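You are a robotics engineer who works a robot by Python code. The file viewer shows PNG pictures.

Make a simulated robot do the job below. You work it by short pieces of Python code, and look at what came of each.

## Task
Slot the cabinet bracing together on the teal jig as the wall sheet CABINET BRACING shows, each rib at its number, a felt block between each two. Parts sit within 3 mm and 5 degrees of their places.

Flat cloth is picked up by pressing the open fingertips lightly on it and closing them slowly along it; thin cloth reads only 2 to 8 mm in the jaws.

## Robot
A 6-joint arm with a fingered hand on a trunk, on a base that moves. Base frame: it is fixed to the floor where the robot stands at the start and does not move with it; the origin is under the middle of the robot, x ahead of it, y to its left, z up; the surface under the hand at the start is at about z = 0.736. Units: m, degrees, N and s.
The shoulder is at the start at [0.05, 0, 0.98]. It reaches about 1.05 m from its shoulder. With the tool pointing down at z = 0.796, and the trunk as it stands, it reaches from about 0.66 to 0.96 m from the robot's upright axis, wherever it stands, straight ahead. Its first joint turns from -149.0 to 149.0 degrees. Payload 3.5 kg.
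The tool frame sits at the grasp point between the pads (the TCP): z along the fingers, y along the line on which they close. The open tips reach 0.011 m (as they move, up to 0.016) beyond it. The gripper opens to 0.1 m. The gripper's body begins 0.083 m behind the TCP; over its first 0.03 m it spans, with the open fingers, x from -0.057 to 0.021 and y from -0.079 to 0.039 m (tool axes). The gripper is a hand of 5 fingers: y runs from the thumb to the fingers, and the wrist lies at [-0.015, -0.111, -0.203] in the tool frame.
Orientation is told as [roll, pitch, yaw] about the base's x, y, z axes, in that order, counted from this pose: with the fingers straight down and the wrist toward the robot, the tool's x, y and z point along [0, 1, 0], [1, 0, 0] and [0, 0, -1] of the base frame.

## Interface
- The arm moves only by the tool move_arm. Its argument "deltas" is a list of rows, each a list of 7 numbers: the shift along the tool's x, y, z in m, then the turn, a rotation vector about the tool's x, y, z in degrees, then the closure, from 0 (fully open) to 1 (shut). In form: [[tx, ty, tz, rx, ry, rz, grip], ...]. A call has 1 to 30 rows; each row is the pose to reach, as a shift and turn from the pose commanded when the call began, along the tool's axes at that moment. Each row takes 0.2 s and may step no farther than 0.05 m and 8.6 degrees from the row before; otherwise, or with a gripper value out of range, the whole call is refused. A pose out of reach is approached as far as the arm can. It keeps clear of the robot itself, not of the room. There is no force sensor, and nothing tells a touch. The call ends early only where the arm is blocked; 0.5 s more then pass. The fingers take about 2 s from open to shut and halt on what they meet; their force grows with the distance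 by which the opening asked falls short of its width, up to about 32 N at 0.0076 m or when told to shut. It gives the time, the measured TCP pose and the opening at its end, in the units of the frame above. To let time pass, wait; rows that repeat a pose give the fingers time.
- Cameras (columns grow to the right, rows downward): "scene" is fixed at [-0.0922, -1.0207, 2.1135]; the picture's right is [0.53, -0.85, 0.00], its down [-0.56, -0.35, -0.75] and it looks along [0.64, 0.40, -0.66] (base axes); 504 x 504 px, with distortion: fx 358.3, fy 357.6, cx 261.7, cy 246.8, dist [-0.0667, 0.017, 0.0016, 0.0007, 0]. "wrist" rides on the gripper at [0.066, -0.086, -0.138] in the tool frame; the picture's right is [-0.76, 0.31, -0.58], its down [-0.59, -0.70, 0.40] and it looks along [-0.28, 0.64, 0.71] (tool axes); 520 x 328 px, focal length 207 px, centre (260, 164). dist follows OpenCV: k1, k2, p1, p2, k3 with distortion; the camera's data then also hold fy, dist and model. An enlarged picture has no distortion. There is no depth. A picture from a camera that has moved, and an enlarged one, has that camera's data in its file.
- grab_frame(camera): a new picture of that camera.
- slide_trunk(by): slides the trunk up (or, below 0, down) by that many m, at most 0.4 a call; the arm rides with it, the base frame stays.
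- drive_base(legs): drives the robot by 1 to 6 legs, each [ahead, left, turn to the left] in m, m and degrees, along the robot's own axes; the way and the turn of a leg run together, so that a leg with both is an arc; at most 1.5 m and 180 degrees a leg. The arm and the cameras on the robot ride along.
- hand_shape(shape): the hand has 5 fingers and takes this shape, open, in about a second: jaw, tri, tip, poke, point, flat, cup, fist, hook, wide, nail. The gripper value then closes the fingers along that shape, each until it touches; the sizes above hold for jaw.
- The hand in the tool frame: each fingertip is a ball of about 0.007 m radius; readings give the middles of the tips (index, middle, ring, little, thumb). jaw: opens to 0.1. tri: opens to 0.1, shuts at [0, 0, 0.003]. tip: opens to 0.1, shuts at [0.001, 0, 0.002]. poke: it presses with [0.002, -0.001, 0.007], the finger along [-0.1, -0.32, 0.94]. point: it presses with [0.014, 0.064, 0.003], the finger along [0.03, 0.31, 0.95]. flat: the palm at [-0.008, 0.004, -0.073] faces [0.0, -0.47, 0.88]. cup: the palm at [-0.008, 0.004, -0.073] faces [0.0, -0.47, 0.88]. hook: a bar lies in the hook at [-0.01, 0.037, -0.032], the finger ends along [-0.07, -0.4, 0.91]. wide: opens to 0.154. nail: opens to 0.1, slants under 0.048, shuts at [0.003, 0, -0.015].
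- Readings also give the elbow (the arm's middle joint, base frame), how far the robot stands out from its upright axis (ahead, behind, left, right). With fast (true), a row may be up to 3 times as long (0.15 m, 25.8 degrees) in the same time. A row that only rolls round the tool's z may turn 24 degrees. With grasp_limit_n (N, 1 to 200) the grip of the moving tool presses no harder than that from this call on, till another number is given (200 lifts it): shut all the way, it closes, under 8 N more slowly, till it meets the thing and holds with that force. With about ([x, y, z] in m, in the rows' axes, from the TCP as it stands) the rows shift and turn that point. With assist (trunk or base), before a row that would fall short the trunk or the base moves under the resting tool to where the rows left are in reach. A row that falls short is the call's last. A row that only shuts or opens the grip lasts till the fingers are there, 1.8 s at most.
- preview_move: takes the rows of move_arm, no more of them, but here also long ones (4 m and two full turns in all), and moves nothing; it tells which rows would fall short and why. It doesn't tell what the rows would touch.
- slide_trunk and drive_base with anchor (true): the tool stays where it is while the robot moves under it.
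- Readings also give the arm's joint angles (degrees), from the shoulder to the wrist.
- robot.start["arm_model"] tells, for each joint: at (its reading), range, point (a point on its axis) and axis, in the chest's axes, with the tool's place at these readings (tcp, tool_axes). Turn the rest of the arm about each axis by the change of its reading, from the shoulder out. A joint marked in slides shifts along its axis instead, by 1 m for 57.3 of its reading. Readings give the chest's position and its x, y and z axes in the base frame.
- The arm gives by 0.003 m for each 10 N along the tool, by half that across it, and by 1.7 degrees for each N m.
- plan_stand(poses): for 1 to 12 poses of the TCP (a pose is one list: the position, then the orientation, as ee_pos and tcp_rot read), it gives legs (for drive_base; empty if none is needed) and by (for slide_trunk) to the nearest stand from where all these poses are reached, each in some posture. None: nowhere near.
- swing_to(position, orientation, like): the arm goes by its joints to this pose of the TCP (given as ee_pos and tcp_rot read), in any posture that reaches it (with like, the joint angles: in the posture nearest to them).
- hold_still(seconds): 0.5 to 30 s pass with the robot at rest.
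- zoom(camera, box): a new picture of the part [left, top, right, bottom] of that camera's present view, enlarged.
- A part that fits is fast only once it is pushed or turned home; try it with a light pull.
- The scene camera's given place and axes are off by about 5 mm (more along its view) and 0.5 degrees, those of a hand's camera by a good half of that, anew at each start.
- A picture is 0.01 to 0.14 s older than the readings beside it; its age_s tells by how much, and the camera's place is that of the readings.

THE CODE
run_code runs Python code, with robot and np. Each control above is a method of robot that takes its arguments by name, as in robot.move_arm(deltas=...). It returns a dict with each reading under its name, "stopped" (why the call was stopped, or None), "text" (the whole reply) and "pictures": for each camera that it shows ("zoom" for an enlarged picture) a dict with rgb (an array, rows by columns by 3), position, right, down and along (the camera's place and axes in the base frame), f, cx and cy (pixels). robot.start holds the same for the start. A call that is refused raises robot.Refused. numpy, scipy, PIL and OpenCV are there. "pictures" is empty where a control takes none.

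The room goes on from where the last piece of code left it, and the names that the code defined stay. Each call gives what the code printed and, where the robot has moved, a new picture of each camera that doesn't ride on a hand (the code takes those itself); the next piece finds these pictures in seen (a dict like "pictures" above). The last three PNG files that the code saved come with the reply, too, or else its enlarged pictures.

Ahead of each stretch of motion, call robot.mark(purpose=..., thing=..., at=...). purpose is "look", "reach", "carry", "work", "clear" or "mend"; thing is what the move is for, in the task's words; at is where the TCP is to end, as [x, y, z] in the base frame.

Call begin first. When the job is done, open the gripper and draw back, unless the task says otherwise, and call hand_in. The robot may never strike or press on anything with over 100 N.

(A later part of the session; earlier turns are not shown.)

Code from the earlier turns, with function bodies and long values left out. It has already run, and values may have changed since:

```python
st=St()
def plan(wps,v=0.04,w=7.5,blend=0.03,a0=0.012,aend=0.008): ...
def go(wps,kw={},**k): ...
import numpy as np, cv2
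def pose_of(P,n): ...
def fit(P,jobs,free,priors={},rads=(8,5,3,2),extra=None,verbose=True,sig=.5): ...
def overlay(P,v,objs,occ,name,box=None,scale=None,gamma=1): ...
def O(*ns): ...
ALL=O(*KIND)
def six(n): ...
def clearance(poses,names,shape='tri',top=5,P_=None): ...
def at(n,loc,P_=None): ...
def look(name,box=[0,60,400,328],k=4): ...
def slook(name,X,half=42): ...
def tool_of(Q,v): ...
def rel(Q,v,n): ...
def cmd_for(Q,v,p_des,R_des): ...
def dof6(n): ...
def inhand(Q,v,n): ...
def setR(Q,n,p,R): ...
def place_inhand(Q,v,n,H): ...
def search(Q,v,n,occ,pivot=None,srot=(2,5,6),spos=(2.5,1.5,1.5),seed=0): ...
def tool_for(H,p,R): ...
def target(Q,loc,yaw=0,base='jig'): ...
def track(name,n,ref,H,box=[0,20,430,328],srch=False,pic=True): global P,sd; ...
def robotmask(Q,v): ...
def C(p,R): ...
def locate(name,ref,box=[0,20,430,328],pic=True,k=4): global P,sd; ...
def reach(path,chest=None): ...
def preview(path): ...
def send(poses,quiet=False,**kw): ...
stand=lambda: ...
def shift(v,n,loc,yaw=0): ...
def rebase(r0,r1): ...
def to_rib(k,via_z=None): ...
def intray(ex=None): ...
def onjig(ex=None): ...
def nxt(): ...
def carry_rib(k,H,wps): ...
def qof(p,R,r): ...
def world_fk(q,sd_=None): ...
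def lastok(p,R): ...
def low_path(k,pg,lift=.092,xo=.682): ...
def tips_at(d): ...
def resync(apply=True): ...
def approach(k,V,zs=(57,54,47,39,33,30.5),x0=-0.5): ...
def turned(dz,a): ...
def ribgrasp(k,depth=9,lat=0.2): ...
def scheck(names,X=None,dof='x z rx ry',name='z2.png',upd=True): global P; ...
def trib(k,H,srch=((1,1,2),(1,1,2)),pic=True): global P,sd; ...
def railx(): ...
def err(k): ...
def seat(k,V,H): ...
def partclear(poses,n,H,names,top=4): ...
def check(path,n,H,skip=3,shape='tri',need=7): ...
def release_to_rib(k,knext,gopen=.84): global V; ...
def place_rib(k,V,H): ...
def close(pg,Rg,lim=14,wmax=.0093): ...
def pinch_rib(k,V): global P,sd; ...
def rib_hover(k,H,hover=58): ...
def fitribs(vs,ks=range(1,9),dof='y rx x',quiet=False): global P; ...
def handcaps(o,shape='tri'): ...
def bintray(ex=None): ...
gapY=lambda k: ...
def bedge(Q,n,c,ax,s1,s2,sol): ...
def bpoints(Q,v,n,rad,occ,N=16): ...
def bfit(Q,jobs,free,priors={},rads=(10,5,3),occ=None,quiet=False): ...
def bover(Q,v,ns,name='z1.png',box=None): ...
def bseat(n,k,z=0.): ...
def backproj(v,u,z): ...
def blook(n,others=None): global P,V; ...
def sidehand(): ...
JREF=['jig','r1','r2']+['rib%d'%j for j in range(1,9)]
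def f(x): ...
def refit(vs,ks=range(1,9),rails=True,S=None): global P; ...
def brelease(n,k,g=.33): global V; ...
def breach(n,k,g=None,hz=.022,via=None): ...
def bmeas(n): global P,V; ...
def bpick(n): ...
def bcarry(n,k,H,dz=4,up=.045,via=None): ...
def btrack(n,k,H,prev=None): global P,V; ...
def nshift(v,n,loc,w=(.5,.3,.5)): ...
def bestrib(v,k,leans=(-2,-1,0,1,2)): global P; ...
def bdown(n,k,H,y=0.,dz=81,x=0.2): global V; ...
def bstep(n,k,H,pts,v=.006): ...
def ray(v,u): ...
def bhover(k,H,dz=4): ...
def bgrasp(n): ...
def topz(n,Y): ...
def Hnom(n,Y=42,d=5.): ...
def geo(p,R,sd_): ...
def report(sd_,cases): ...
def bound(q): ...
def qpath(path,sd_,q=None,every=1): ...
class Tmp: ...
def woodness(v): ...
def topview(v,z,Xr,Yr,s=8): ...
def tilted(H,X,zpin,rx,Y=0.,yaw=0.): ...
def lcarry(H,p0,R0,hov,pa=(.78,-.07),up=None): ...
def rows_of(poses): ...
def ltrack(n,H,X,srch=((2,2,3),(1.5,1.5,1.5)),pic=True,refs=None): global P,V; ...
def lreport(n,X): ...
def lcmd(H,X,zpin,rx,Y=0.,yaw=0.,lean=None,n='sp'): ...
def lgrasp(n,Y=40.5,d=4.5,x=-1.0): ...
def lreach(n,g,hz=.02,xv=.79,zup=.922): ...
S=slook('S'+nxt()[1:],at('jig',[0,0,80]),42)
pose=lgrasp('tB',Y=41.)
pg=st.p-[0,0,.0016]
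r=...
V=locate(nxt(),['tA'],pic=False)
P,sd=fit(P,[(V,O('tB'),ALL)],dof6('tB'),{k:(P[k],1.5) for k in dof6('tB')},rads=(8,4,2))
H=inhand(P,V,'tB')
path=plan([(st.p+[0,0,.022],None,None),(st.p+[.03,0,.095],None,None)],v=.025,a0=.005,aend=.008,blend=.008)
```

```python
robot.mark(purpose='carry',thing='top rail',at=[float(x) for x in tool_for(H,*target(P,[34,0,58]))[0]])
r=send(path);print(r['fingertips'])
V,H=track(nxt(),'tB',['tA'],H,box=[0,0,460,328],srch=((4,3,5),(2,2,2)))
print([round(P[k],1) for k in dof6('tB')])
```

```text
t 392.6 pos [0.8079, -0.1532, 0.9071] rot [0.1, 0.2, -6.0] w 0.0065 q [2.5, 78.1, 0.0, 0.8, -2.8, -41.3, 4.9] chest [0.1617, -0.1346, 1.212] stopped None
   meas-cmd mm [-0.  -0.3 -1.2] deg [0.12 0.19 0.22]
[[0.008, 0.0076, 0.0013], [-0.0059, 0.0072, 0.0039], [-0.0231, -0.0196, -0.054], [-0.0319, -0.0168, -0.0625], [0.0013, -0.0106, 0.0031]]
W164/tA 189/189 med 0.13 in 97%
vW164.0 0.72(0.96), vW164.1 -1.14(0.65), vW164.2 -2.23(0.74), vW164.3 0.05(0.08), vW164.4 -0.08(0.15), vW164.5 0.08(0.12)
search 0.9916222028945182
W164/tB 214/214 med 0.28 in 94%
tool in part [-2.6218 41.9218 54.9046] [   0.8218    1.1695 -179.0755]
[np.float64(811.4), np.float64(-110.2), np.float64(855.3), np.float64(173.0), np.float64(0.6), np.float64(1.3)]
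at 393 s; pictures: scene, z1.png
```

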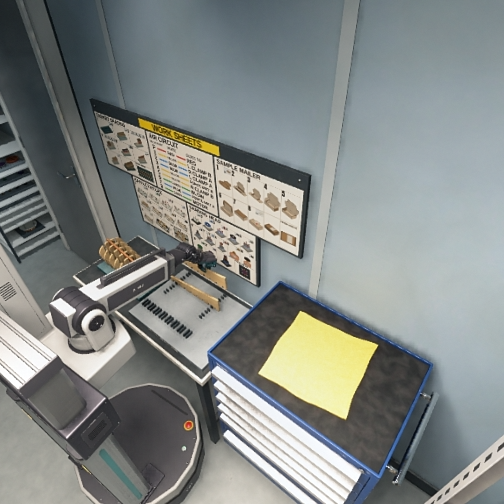

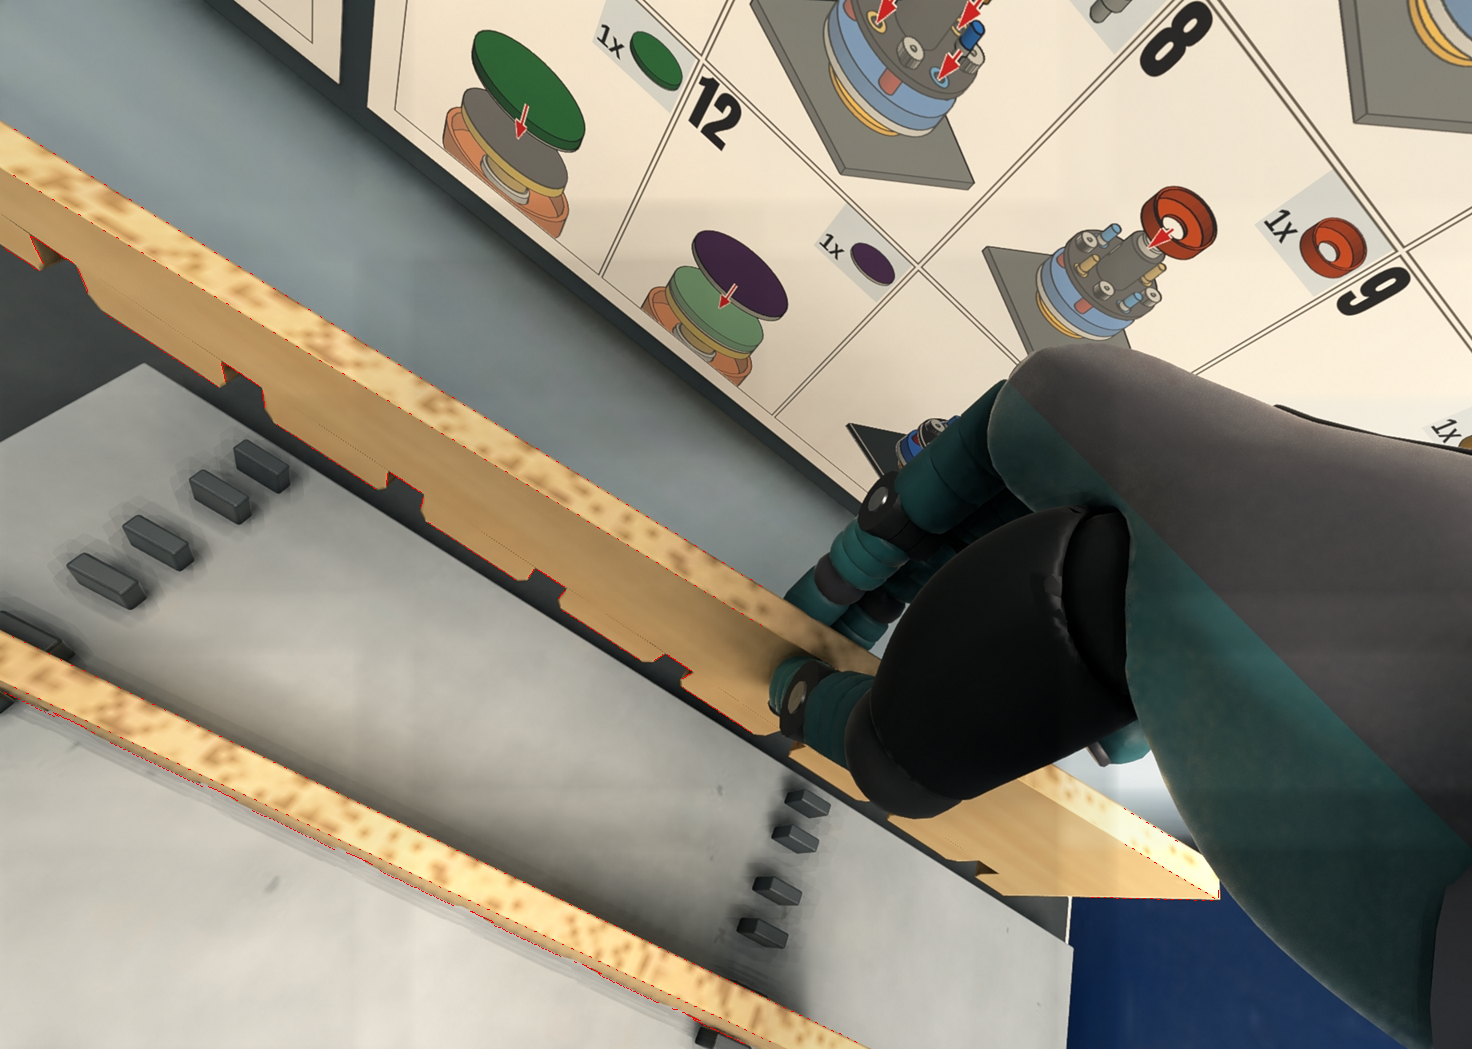

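```python
sd_=stand()
for z,rx,yw in[(142,2,0),(142,0,0),(110,0,0),(58,0,0),(58,-3,2)]: print(z,rx,yw,np.round(geo(*tilted(H,34,z,rx,yaw=yw),sd_),3))
hov=tilted(H,34.3,141,1.6)
path=lcarry(H,st.p,st.R,hov,pa=(.793,-.07))
Qs=qpath(path,stand(),every=4);print(Qs.min(0).round(1),Qs.max(0).round(1))
check(path,'tB',H,skip=0,need=4);preview(path)
print('max x of part',max((np.array([[0,-.168,0],[0,.168,.086]])@H[1].T@R.T+p+R@H[0])[:,0].max() for p,R,g in path))
for z in(70,66,62,58.5):
    print(z,end=' ');clearance([(*tilted(H,34.3,z,0),.94)],['sp','rib5','rib6'],'tri',top=4)
```

```text
142 2 0 [  0.775 111.315]
142 0 0 [  0.781 112.313]
110 0 0 [  0.784 110.195]
58 0 0 [  0.791 106.783]
58 -3 2 [  0.803 108.985]
0 [ 0.807 -0.149  0.91 ] yaw -5 [  2.1  78.4   0.    0.8  -2.4 -41.4   3.7] zone 99
4 [ 0.797 -0.094  0.929] yaw 19 [  0.7  80.7   0.    0.6  16.1 -46.4 -27.1] zone 99
8 [ 0.778 -0.018  0.946] yaw 48 [ -3.3  82.9   0.    1.5  29.4 -58.3 -55.1] zone 99
12 [0.755 0.063 0.958] yaw 77 [ -9.8  84.7   0.    3.4  34.7 -71.9 -75. ] zone 99
16 [0.734 0.144 0.968] yaw 106 [-18.   86.2   0.    6.5  35.8 -85.4 -91.5] zone 99
20 [0.731 0.232 0.967] yaw 135 [ -26.8   86.6    0.    11.2   34.1  -97.5 -107.9] zone 10
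24 [0.728 0.311 0.965] yaw 164 [ -34.8   86.8    0.    15.8   29.  -108.4 -125.3] zone 19
28 [0.728 0.325 0.956] yaw 174 [ -36.7   86.2    0.    17.    25.8 -111.5 -133.2] zone 24
[ -36.7   78.4    0.     0.6   -2.4 -111.8 -133.2] [  2.1  86.8   0.   17.   35.8 -41.4   3.7]
29 rows
boom 0.490..0.777 (0.480..0.811), wrist bend 42..112 (115)
part clear mm: [('rib8', 6.5), ('rib7', 10.7), ('rib6', 15.6), ('rib5', 20.6)]
clear mm: [('rib6', 'middle', 57.1), ('sp', 'middle', 58.9), ('sp', 'index', 61.4), ('rib6', 'index', 62.2), ('rib6', 'thumb', 62.5)]
every row is in reach
max x of part 0.8761166224392377
70 clear mm: [('rib5', 'index', 0.6), ('rib6', 'middle', 1.2), ('sp', 'middle', 1.2), ('sp', 'index', 5.6)]
66 clear mm: [('sp', 'middle', -1.2), ('rib5', 'index', 0.2), ('rib6', 'middle', 0.8), ('sp', 'index', 3.7)]
62 clear mm: [('sp', 'middle', -3.5), ('rib5', 'index', -0.2), ('rib6', 'middle', 0.4), ('sp', 'index', 2.1)]
58.5 clear mm: [('sp', 'middle', -5.4), ('rib5', 'index', -0.5), ('rib6', 'middle', 0.2), ('sp', 'index', 0.4)]
at 393 s; pictures: scene
```

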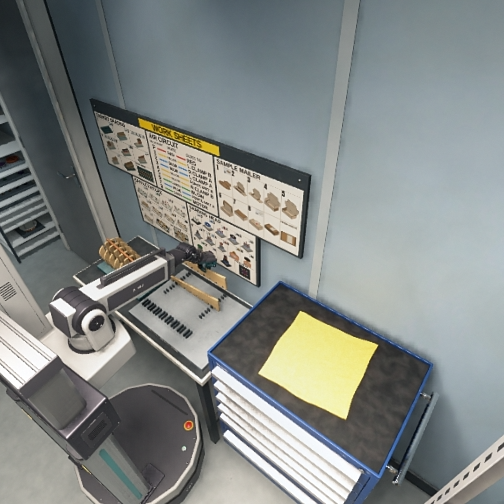

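```python
r=send(path);print(r['fingertips'],r['stands out'])
H=ltrack('tB',H,34,refs=JREF+['sp'])
refit([V],rails=False);place_inhand(P,V,'tB',H);lreport('tB',34)
```

```text
t 399.2 pos [0.7277, 0.3245, 0.9558] rot [-0.7, 1.4, 173.6] w 0.0029 q [-36.5, 86.2, 0.0, 17.0, 25.8, -111.6, -133.2] chest [0.1618, -0.1333, 1.2131] stopped None
   meas-cmd mm [ 0.2 -0.6 -0.1] deg [-0.1  -0.2  -0.02]
[[0.008, 0.0076, 0.0013], [-0.0137, 0.0059, 0.0024], [-0.0231, -0.0203, -0.0551], [-0.0317, -0.017, -0.0628], [-0.0034, -0.0117, 0.0037]] [0.736, 0.344, 0.526, 0.317]
vW165.0 0.66(0.14), vW165.1 0.89(0.16), vW165.2 1.33(0.11), vW165.3 0.03(0.03), vW165.4 0.13(0.03), vW165.5 0.03(0.01)
search 0.96
W165/tB 223/223 med 0.19 in 92%
tool in part [-2.86 38.5  56.01] [   5.99    0.19 -178.62]
in jig [  1.    7.2 135.7] [ 6.67 -0.72 -0.61]
  notch 8 [  2.4   6.2 152.8]  notch 5 [  1.2   7.1 138.2]  notch 1 [ -0.3   8.2 118.7]
vW165.0 0.75(0.26), vW165.1 0.94(0.28), vW165.2 1.29(0.21), vW165.3 0.05(0.04), vW165.4 0.11(0.05), vW165.5 0.02(0.03)
rib1 [ 0.7 -0.4  0.3] [ 0.27 -0.05 -0.  ] top [ 0.6 -0.9] sd rx 0.16
rib2 [ 0.5 -0.8  0.3] [-0.1  -0.11  0.  ] top [ 0.3 -0.6] sd rx 0.18
rib3 [ 0.5 -0.6  0.3] [-0.09 -0.15  0.  ] top [ 0.2 -0.5] sd rx 0.14
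rib4 [ 0.2 -0.1  0.3] [ 0.09 -0.01 -0.  ] top [ 0.2 -0.3] sd rx 0.31
rib5 [0.3 0.  0.3] [ 0.1  -0.01 -0.  ] top [ 0.3 -0.2] sd rx 0.15
rib6 [ 0.3 -0.5  0.2] [-0.51 -0.04  0.  ] top [0.2 0.6] sd rx 0.30
rib7 [ 0.3 -0.1  0.2] [-0.13 -0.14  0.  ] top [-0.1  0.2] sd rx 0.47
rib8 [-0.  -0.1  0.2] [0.02 0.07 0.  ] top [ 0.1 -0.2] sd rx 0.59
in jig [  1.    7.2 135.8] [ 6.66 -0.72 -0.6 ]
  notch 8 [  2.3   6.2 152.9]  notch 5 [  1.2   7.1 138.2]  notch 1 [ -0.3   8.2 118.8]
at 399 s; pictures: scene, z1.png
```

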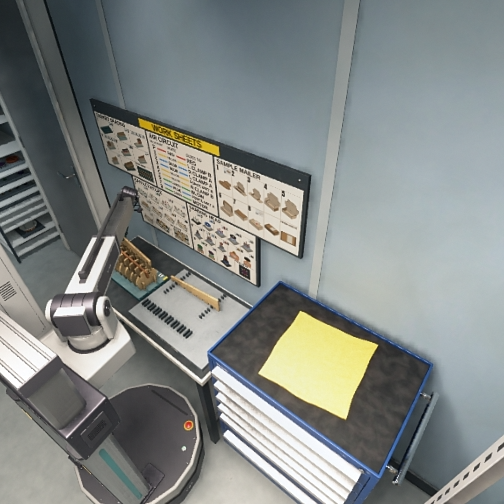

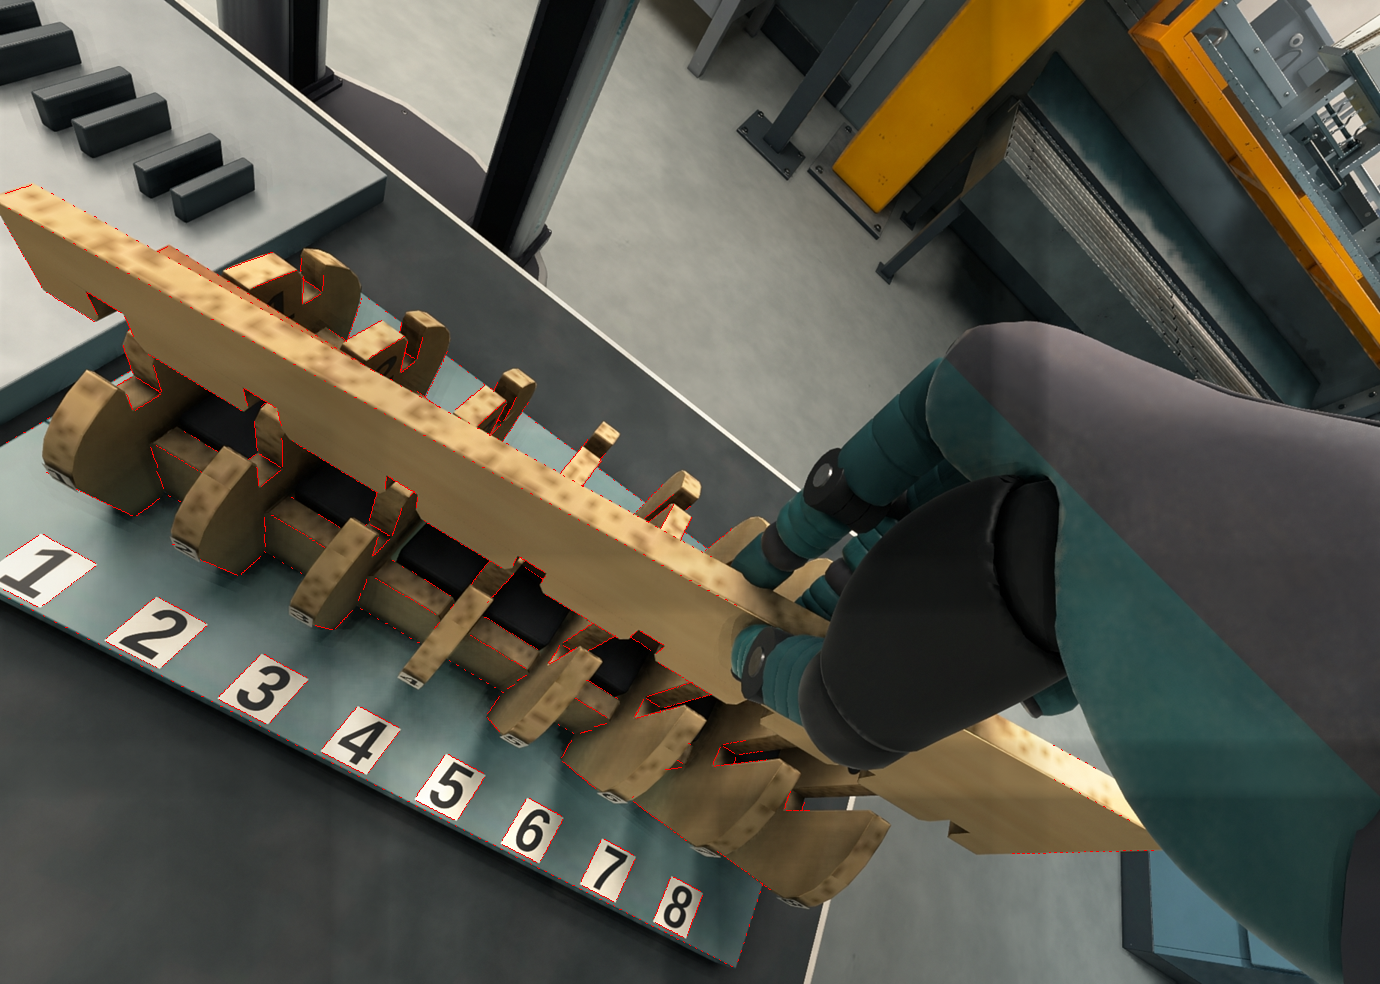

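```python
for z,rx in[(126,3.5),(100,2.5),(69,2),(69,0)]: print(z,rx,np.round(geo(*tilted(H,34,z,rx),stand()),3))
wp=[(*lcmd(H,34.2,137.,5.0,Y=-.3,yaw=.1,n='tB'),None),(*lcmd(H,34.2,124.,3.6,Y=-.3,yaw=.1,n='tB'),None)]
path=plan(wp,v=.006,w=.7,a0=.004,aend=.003,blend=.002);print(len(path));reach(path)
r=send(path);print(r['fingertips'])
H=ltrack('tB',H,34,refs=JREF+['sp'])
```

```text
126 3.5 [  0.784 112.957]
100 2.5 [  0.79  111.743]
69 2 [  0.796 109.959]
69 0 [  0.802 110.991]
6
boom 0.777..0.784 (0.480..0.811), wrist bend 112..113 (115)
t 400.6 pos [0.728, 0.3208, 0.9376] rot [2.5, 0.3, 174.5] w 0.0028 q [-36.8, 84.9, 0.0, 17.5, 24.2, -113.0, -133.0] chest [0.1618, -0.1332, 1.2131] stopped None
   meas-cmd mm [ 1.4 -0.  -2.1] deg [-0.23  0.12  0.16]
[[0.008, 0.0076, 0.0013], [-0.0103, 0.0067, 0.0048], [-0.0231, -0.0203, -0.0551], [-0.0317, -0.017, -0.0628], [-0.0027, -0.0109, 0.0033]]
vW166.0 1.44(0.13), vW166.1 2.02(0.16), vW166.2 0.01(0.12), vW166.3 0.10(0.03), vW166.4 0.09(0.03), vW166.5 0.01(0.01)
search 0.96
W166/tB 208/208 med 0.20 in 94%
tool in part [-2.49 39.7  55.93] [  5.66  -0.26 179.4 ]
in jig [  2.4  -1.1 121. ] [ 3.19 -0.3   2.25]
  notch 8 [ -3.5  -1.5 129.2]  notch 5 [  1.5  -1.2 122.2]  notch 1 [  8.2  -0.8 112.8]
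at 401 s; pictures: scene, z1.png
```

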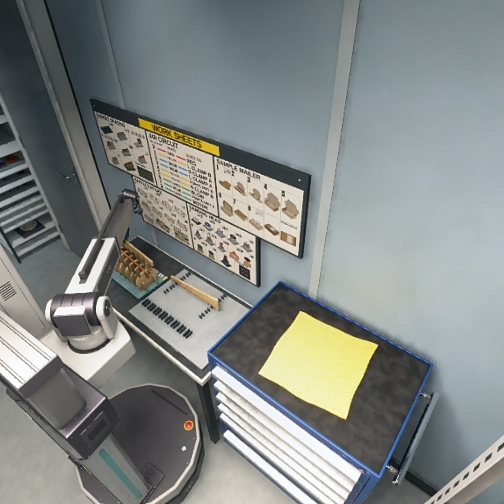

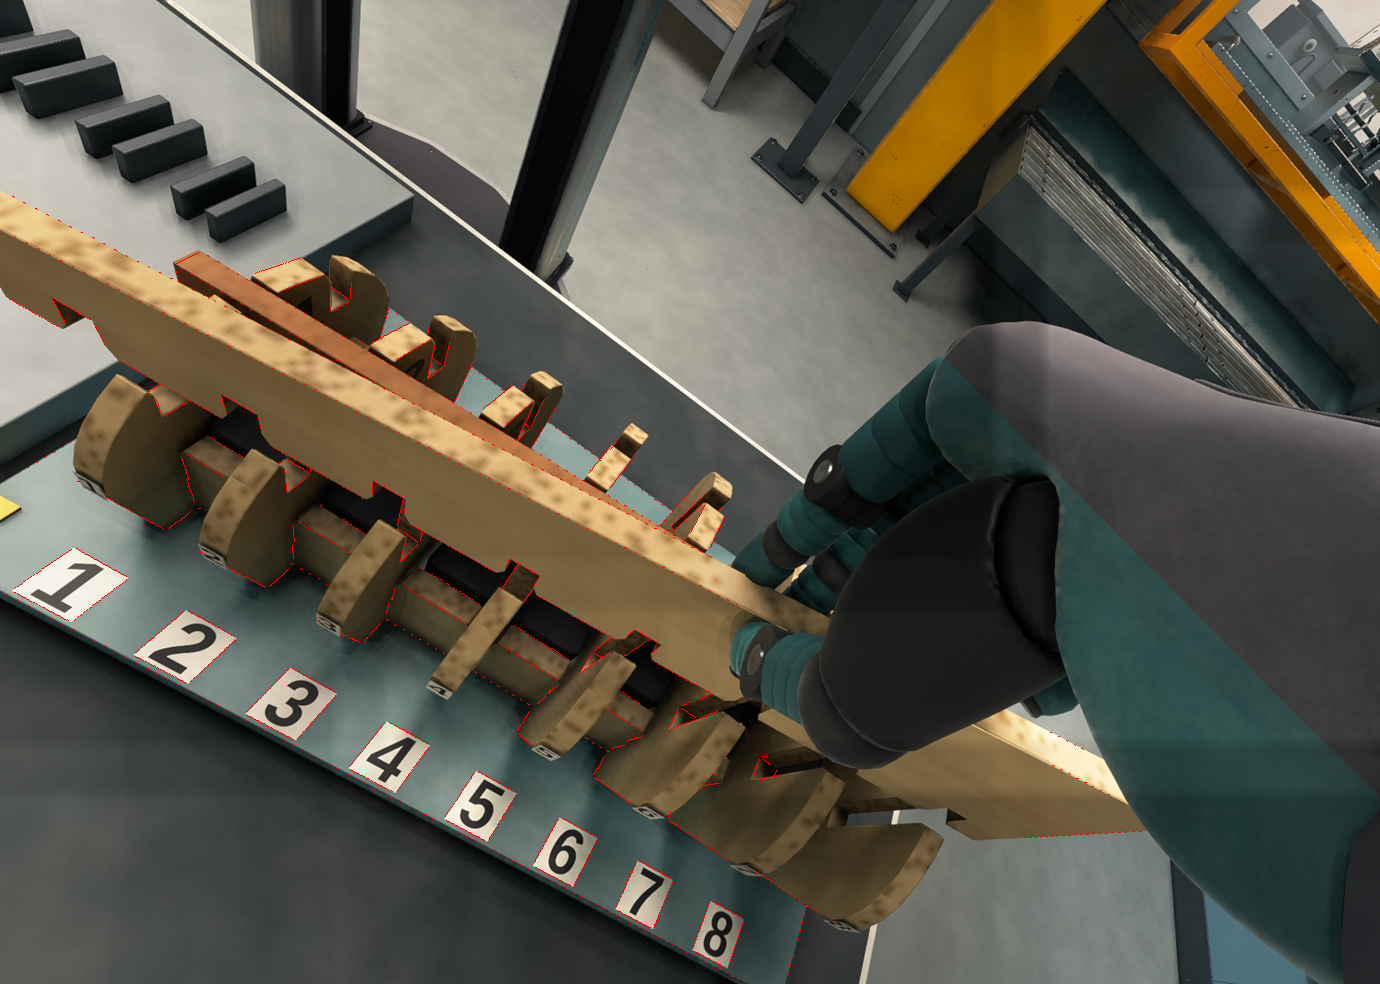

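```python
wp=[(*lcmd(H,34.2,123.,3.2,Y=-.4,yaw=.1,n='tB'),None)]
path=plan(wp,v=.004,w=.9,a0=.003,aend=.003,blend=.002);print(len(path));reach(path)
r=send(path);print(r['fingertips'])
H=ltrack('tB',H,34,refs=JREF+['sp'])
```

```text
3
boom 0.783..0.784 (0.480..0.811), wrist bend 112..113 (115)
t 401.5 pos [0.7271, 0.322, 0.9399] rot [2.1, 0.1, 172.3] w 0.0041 q [-36.6, 84.9, 0.0, 17.4, 25.4, -112.2, -131.3] chest [0.1618, -0.1334, 1.2131] stopped None
   meas-cmd mm [0.8 0.2 0.5] deg [ 0.16 -0.02  0.11]
[[0.008, 0.0076, 0.0013], [-0.0103, 0.0067, 0.0048], [-0.0231, -0.0203, -0.0551], [-0.0317, -0.017, -0.0628], [-0.0024, -0.0108, 0.0026]]
vW167.0 0.75(0.12), vW167.1 0.44(0.15), vW167.2 0.12(0.10), vW167.3 0.09(0.03), vW167.4 0.12(0.03), vW167.5 0.03(0.01)
search 0.97
W167/tB 210/210 med 0.19 in 97%
tool in part [-2.14 39.81 55.66] [  4.6   -2.22 179.61]
in jig [  1.1  -1.3 122.5] [ 2.5  -2.08 -0.16]
  notch 8 [  1.3  -1.4 128.9]  notch 5 [  1.2  -1.3 123.4]  notch 1 [  1.   -1.1 116. ]
at 402 s; pictures: scene, z1.png
```

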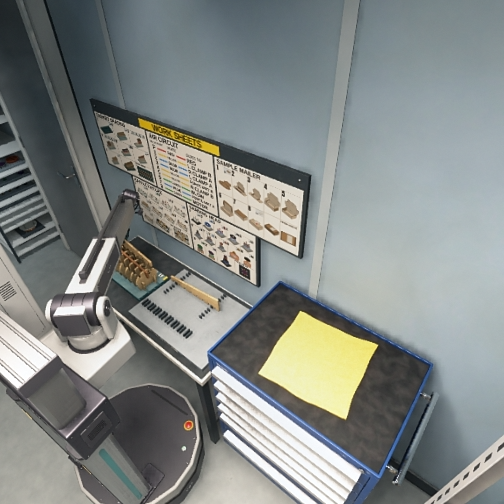

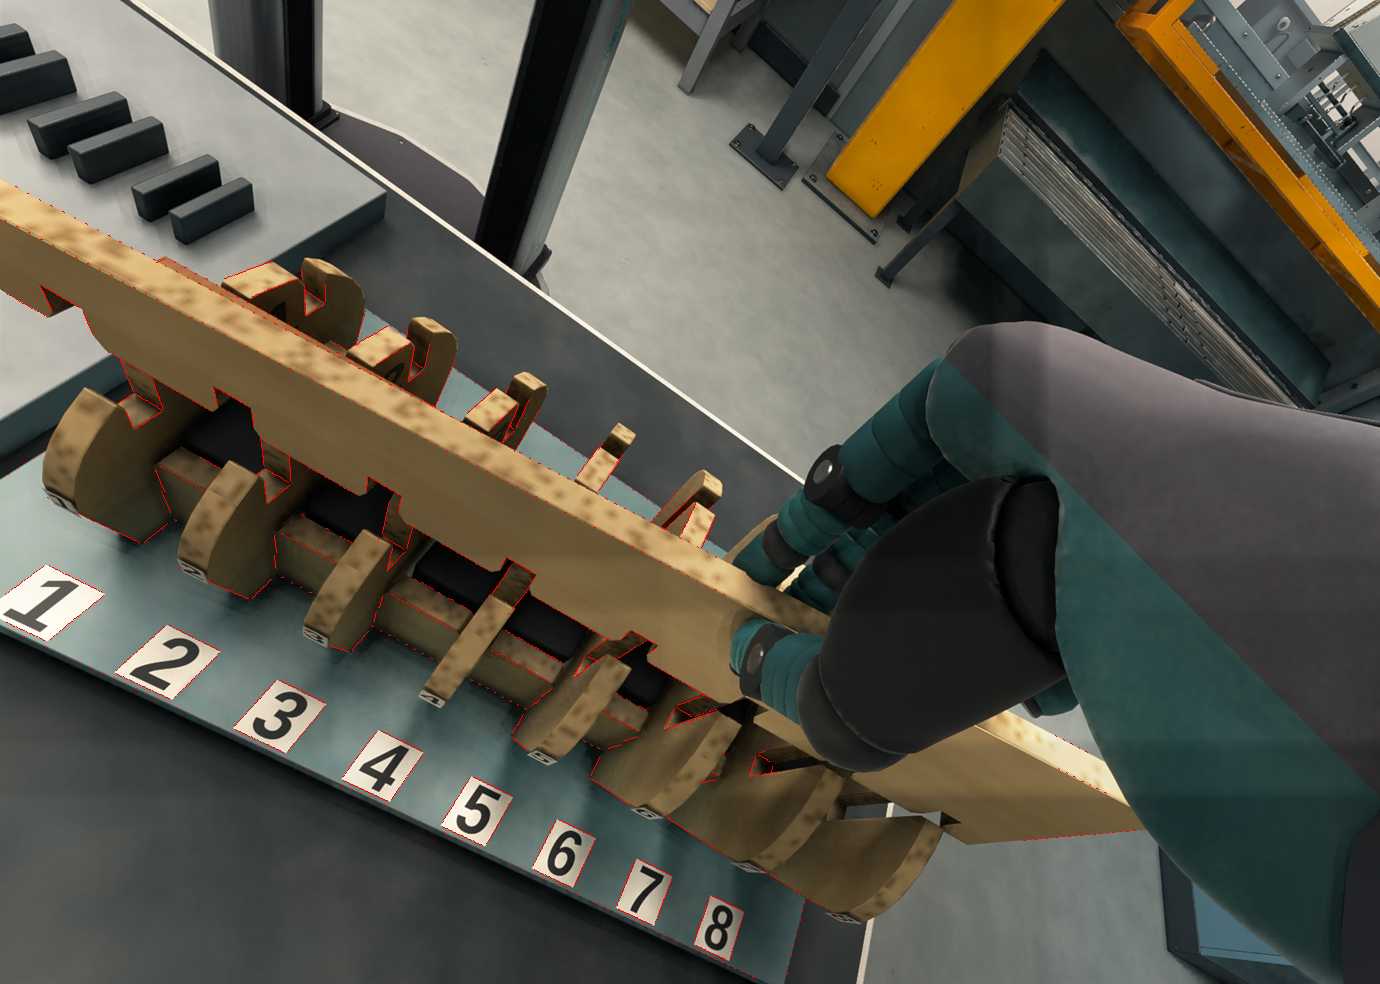

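```python
wp=[(*lcmd(H,34.7,118.,2.5,Y=-.6,yaw=.05,lean=-1.7,n='tB'),None),(*lcmd(H,34.5,98.,2.2,Y=-.5,yaw=.05,lean=-.7,n='tB'),None)]
path=plan(wp,v=.005,w=.9,a0=.003,aend=.003,blend=.002);print(len(path));reach(path)
r=send(path);print(r['fingertips'])
H=ltrack('tB',H,34,refs=JREF+['sp'])
```

```text
7
boom 0.784..0.792 (0.480..0.811), wrist bend 111..112 (115)
t 403.3 pos [0.7272, 0.3218, 0.9127] rot [2.6, -0.9, 172.4] w 0.002 q [-36.4, 82.8, 0.0, 17.8, 25.6, -111.4, -132.0] chest [0.1618, -0.1333, 1.2131] stopped None
   meas-cmd mm [ 0.1 -1.  -0.5] deg [-0.08 -0.38  0.01]
[[0.008, 0.0076, 0.0013], [-0.0103, 0.0067, 0.0048], [-0.0231, -0.0203, -0.0551], [-0.0317, -0.017, -0.0628], [-0.0022, -0.0122, 0.0028]]
vW168.0 1.11(0.11), vW168.1 0.62(0.13), vW168.2 -0.30(0.09), vW168.3 0.07(0.03), vW168.4 0.27(0.03), vW168.5 0.00(0.01)
search 0.94
W168/tB 203/206 med 0.23 in 95%
tool in part [-2.47 39.95 55.72] [  5.11  -2.13 179.44]
in jig [ 0.8 -1.1 95.6] [ 2.72 -0.95  0.06]
  notch 8 [  0.5  -1.3 102.6]  notch 5 [ 0.7 -1.2 96.6]  notch 1 [ 1.  -1.  88.6]
at 403 s; pictures: scene, z1.png
```

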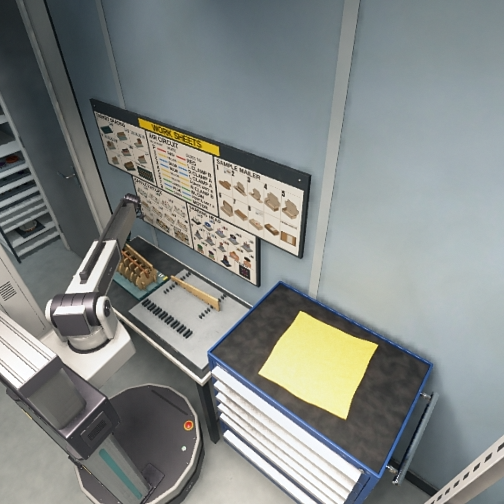

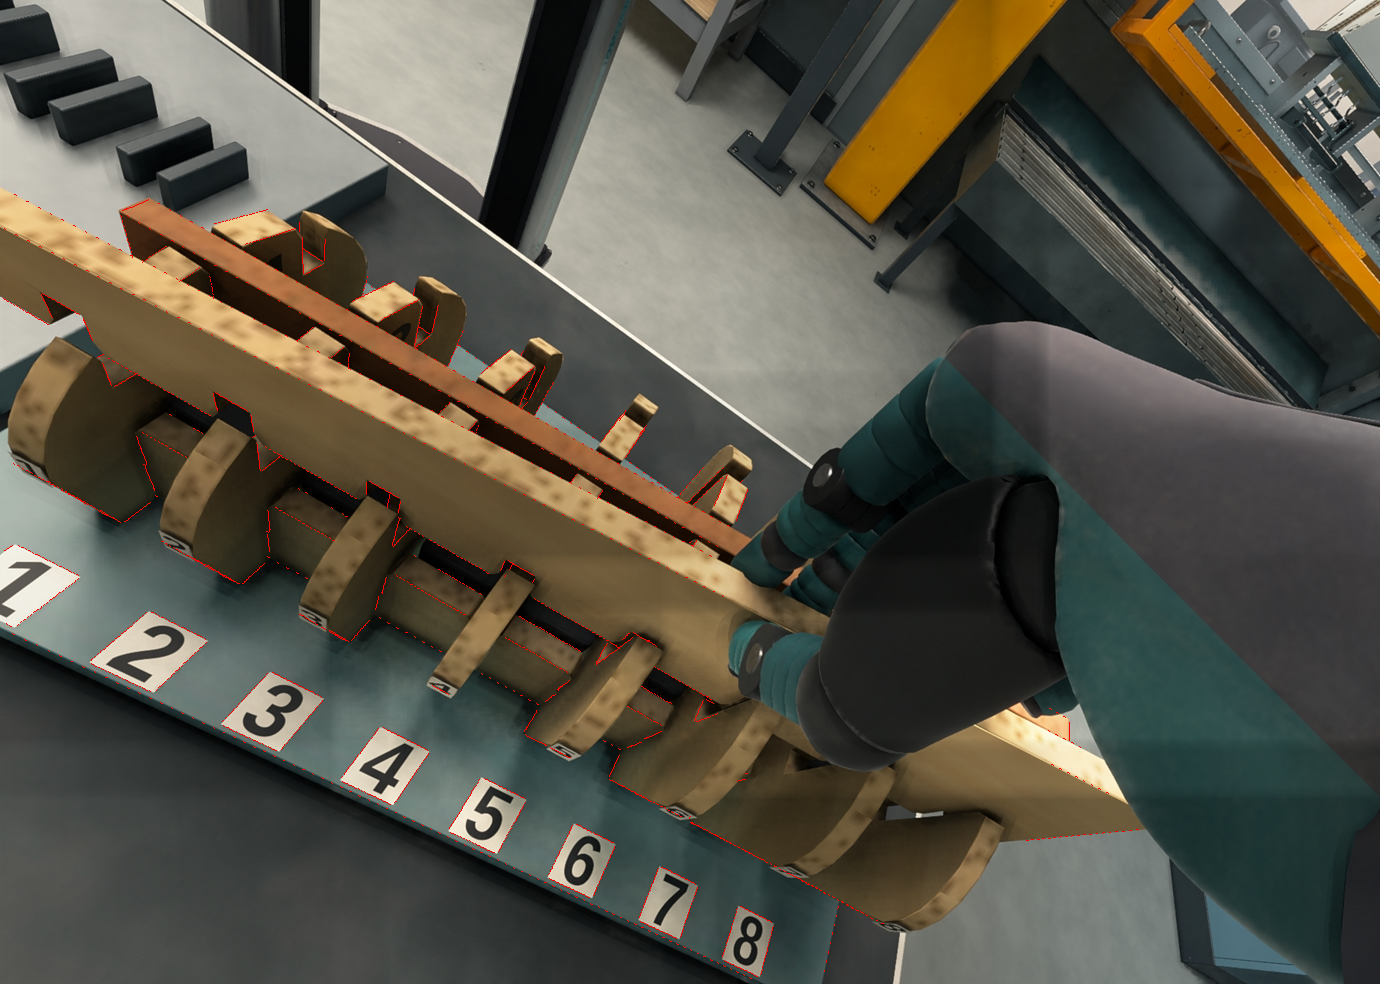

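```python
wp=[(*lcmd(H,34.5,79.5,1.2,Y=-.2,yaw=.05,lean=-.5,n='tB'),None)]
path=plan(wp,v=.005,w=.6,a0=.003,aend=.003,blend=.002);print(len(path));reach(path)
r=send(path);print(r['fingertips'])
H=ltrack('tB',H,34,refs=JREF+['sp'],srch=((1,1,1),(1,1,1)))
pt,Rt=tool_of(P,V)
for dz in(0,8,12,16,20): print(dz,end=' ');clearance([(pt-[0,0,dz/1000],Rt,.97)],['sp'],'tri',top=3)
```

```text
5
boom 0.793..0.801 (0.480..0.811), wrist bend 111..111 (115)
t 404.6 pos [0.7278, 0.3251, 0.8963] rot [3.8, -1.6, 172.3] w 0.0016 q [-36.7, 81.5, 0.0, 18.3, 25.3, -111.3, -131.6] chest [0.1618, -0.1333, 1.2131] stopped None
   meas-cmd mm [ 0.1 -0.1  1. ] deg [ 0.27 -0.16 -0.03]
[[0.0078, 0.0065, 0.0023], [-0.0103, 0.0067, 0.0048], [-0.0231, -0.0203, -0.0551], [-0.0317, -0.017, -0.0628], [-0.0011, -0.0114, 0.0032]]
vW169.0 -0.20(0.09), vW169.1 0.97(0.12), vW169.2 0.87(0.07), vW169.3 0.16(0.02), vW169.4 0.03(0.02), vW169.5 0.07(0.01)
search 0.77
W169/tB 153/154 med 0.23 in 90%
tool in part [-2.78 40.61 55.66] [  5.22  -0.99 179.29]
in jig [ 0.3 -0.4 79.5] [1.5  0.81 0.14]
  notch 8 [-0.  -0.5 83.3]  notch 5 [ 0.2 -0.4 80. ]  notch 1 [ 0.6 -0.4 75.6]
0 clear mm: [('sp', 'middle', 10.1), ('sp', 'index', 12.6), ('sp', 'thumb', 28.8)]
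8 clear mm: [('sp', 'middle', 5.6), ('sp', 'index', 9.5), ('sp', 'ring', 26.1)]
12 clear mm: [('sp', 'middle', 3.2), ('sp', 'index', 7.6), ('sp', 'ring', 22.2)]
16 clear mm: [('sp', 'middle', 1.2), ('sp', 'index', 5.9), ('sp', 'ring', 18.2)]
20 clear mm: [('sp', 'middle', -1.4), ('sp', 'index', 4.4), ('sp', 'ring', 14.3)]
at 405 s; pictures: scene, z1.png
```

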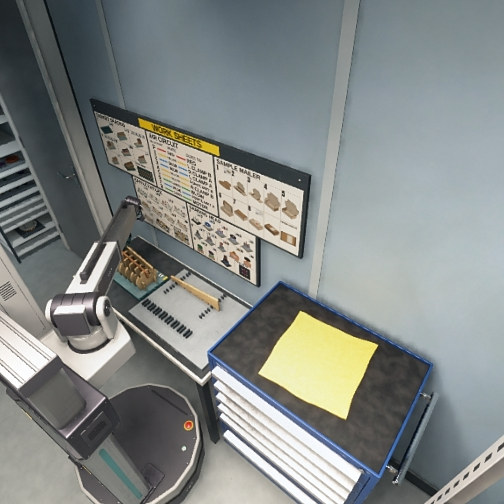

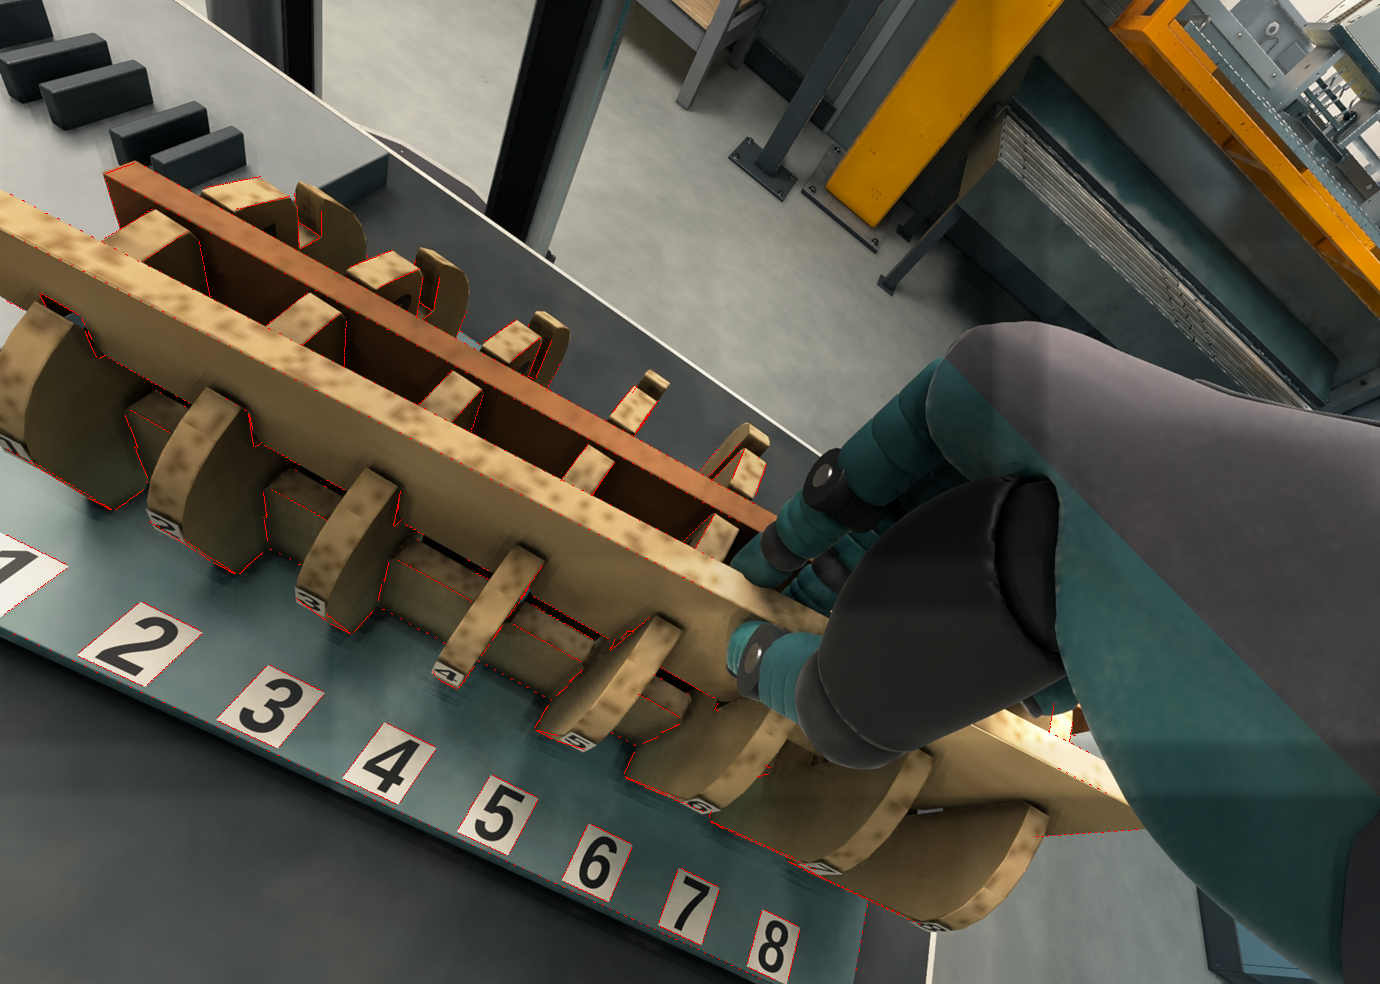

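```python
Rj=pose_of(P,'jig')[1]
p=st.p+Rj@np.array([.1,.1,-14.3])/1000
robot.mark(purpose='work',thing='top rail',at=[float(x) for x in p])
r=go([(p,None,None)],v=.005,a0=.003,aend=.002);print(r['fingertips'])
H=ltrack('tB',H,34,refs=JREF+['sp'],srch=((1,1,1),(1,1,1.5)))
```

```text
t 405.9 pos [0.7274, 0.325, 0.8814] rot [3.8, -1.6, 172.3] w 0.0016 q [-36.7, 80.5, 0.0, 18.5, 25.1, -110.3, -132.0] chest [0.1617, -0.1333, 1.2131] stopped None
   meas-cmd mm [-0.4 -0.3  0.4] deg [ 0.27 -0.16 -0.03]
[[0.0078, 0.0065, 0.0023], [-0.0103, 0.0067, 0.0048], [-0.0231, -0.0203, -0.0551], [-0.0317, -0.017, -0.0628], [-0.0011, -0.0114, 0.0032]]
vW170.0 1.20(0.08), vW170.1 2.44(0.11), vW170.2 0.26(0.07), vW170.3 0.25(0.02), vW170.4 0.11(0.02), vW170.5 0.13(0.01)
search 0.63
W170/tB 132/143 med 0.11 in 97%
tool in part [-2.74 40.11 55.66] [  4.73  -0.97 179.25]
in jig [ 0.3  0.1 64.8] [0.93 1.03 0.2 ]
  notch 8 [-0.2  0.  67.2]  notch 5 [ 0.2  0.1 65.2]  notch 1 [ 0.8  0.1 62.4]
at 406 s; pictures: scene, z1.png
```

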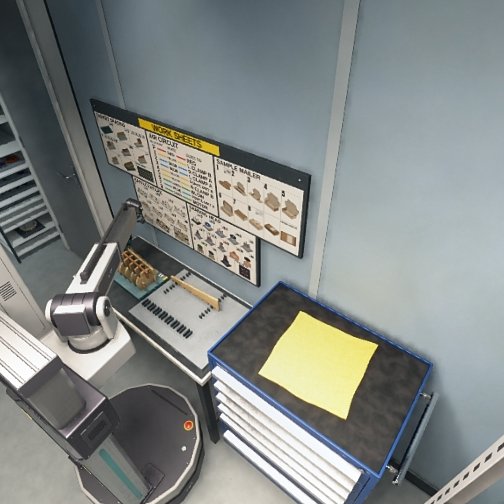

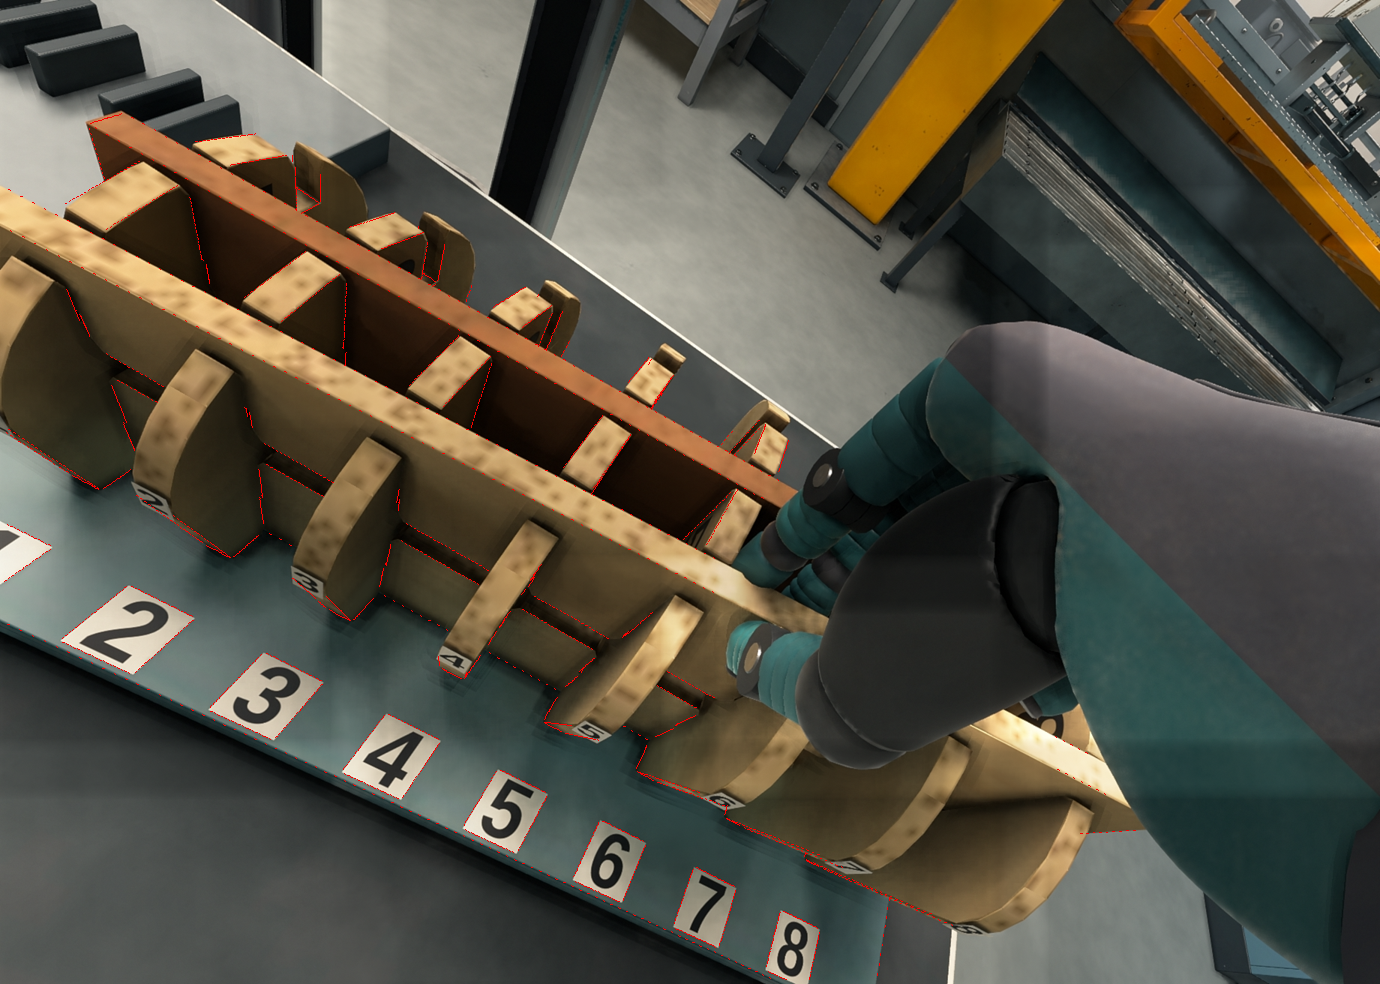

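```python
robot.mark(purpose='clear',thing='top rail',at=[float(x) for x in st.p+[0,0,.05]])
r=send([(st.p,st.R,.85)]);print(r['fingertips'])
def lseat(n,X,refs):
    global P,V
    V=look(nxt(),[0,0,460,328]);nm=V['name']
    P,sd=fit(P,[(V,O(*refs),ALL)],six('v'+nm),{k:(0,1.5 if i<3 else .25) for i,k in enumerate(six('v'+nm))},rads=(12,8,4,2),verbose=False)
    setR(P,n,*target(P,[X+.3,0,58.5]))
    P,s=search(P,V,n,O(n),pivot=at(n,[0,0,30]),srot=(.7,.5,.15),spos=(.3,.5,2.5));print('search %.2f'%s)
    P,sd=fit(P,[(V,O(n),ALL)],dof6(n),{k:(P[k],1.) for k in dof6(n)},rads=(6,4,2,2));lreport(n,X)
    overlay(P,V,O(n,*refs),ALL,'z1.png',box=[0,0,V['rgb'].shape[1],V['rgb'].shape[0]],scale=.75)
lseat('tB',34,JREF+['sp'])
```

```text
t 407.4 pos [0.73, 0.326, 0.8805] rot [4.1, -2.0, 172.2] w 0.0149 q [-36.6, 80.4, 0.0, 18.6, 25.3, -110.7, -131.8] chest [0.162, -0.1334, 1.2131] stopped None
   meas-cmd mm [ 2.2  0.7 -0.5] deg [ 0.02  0.28 -0.12]
[[0.0073, 0.0146, 0.0041], [-0.0093, 0.0129, 0.0038], [-0.023, -0.019, -0.0426], [-0.0338, -0.0173, -0.0531], [-0.0005, -0.0166, 0.0025]]
search 0.70
W171/tB 141/143 med 0.08 in 96%
in jig [ 0.3 -0.5 58.7] [-0.05  0.13  0.22]
  notch 8 [-0.3 -0.5 58.6]  notch 5 [ 0.2 -0.5 58.7]  notch 1 [ 0.8 -0.5 58.8]
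at 407 s; pictures: scene, z1.png
```

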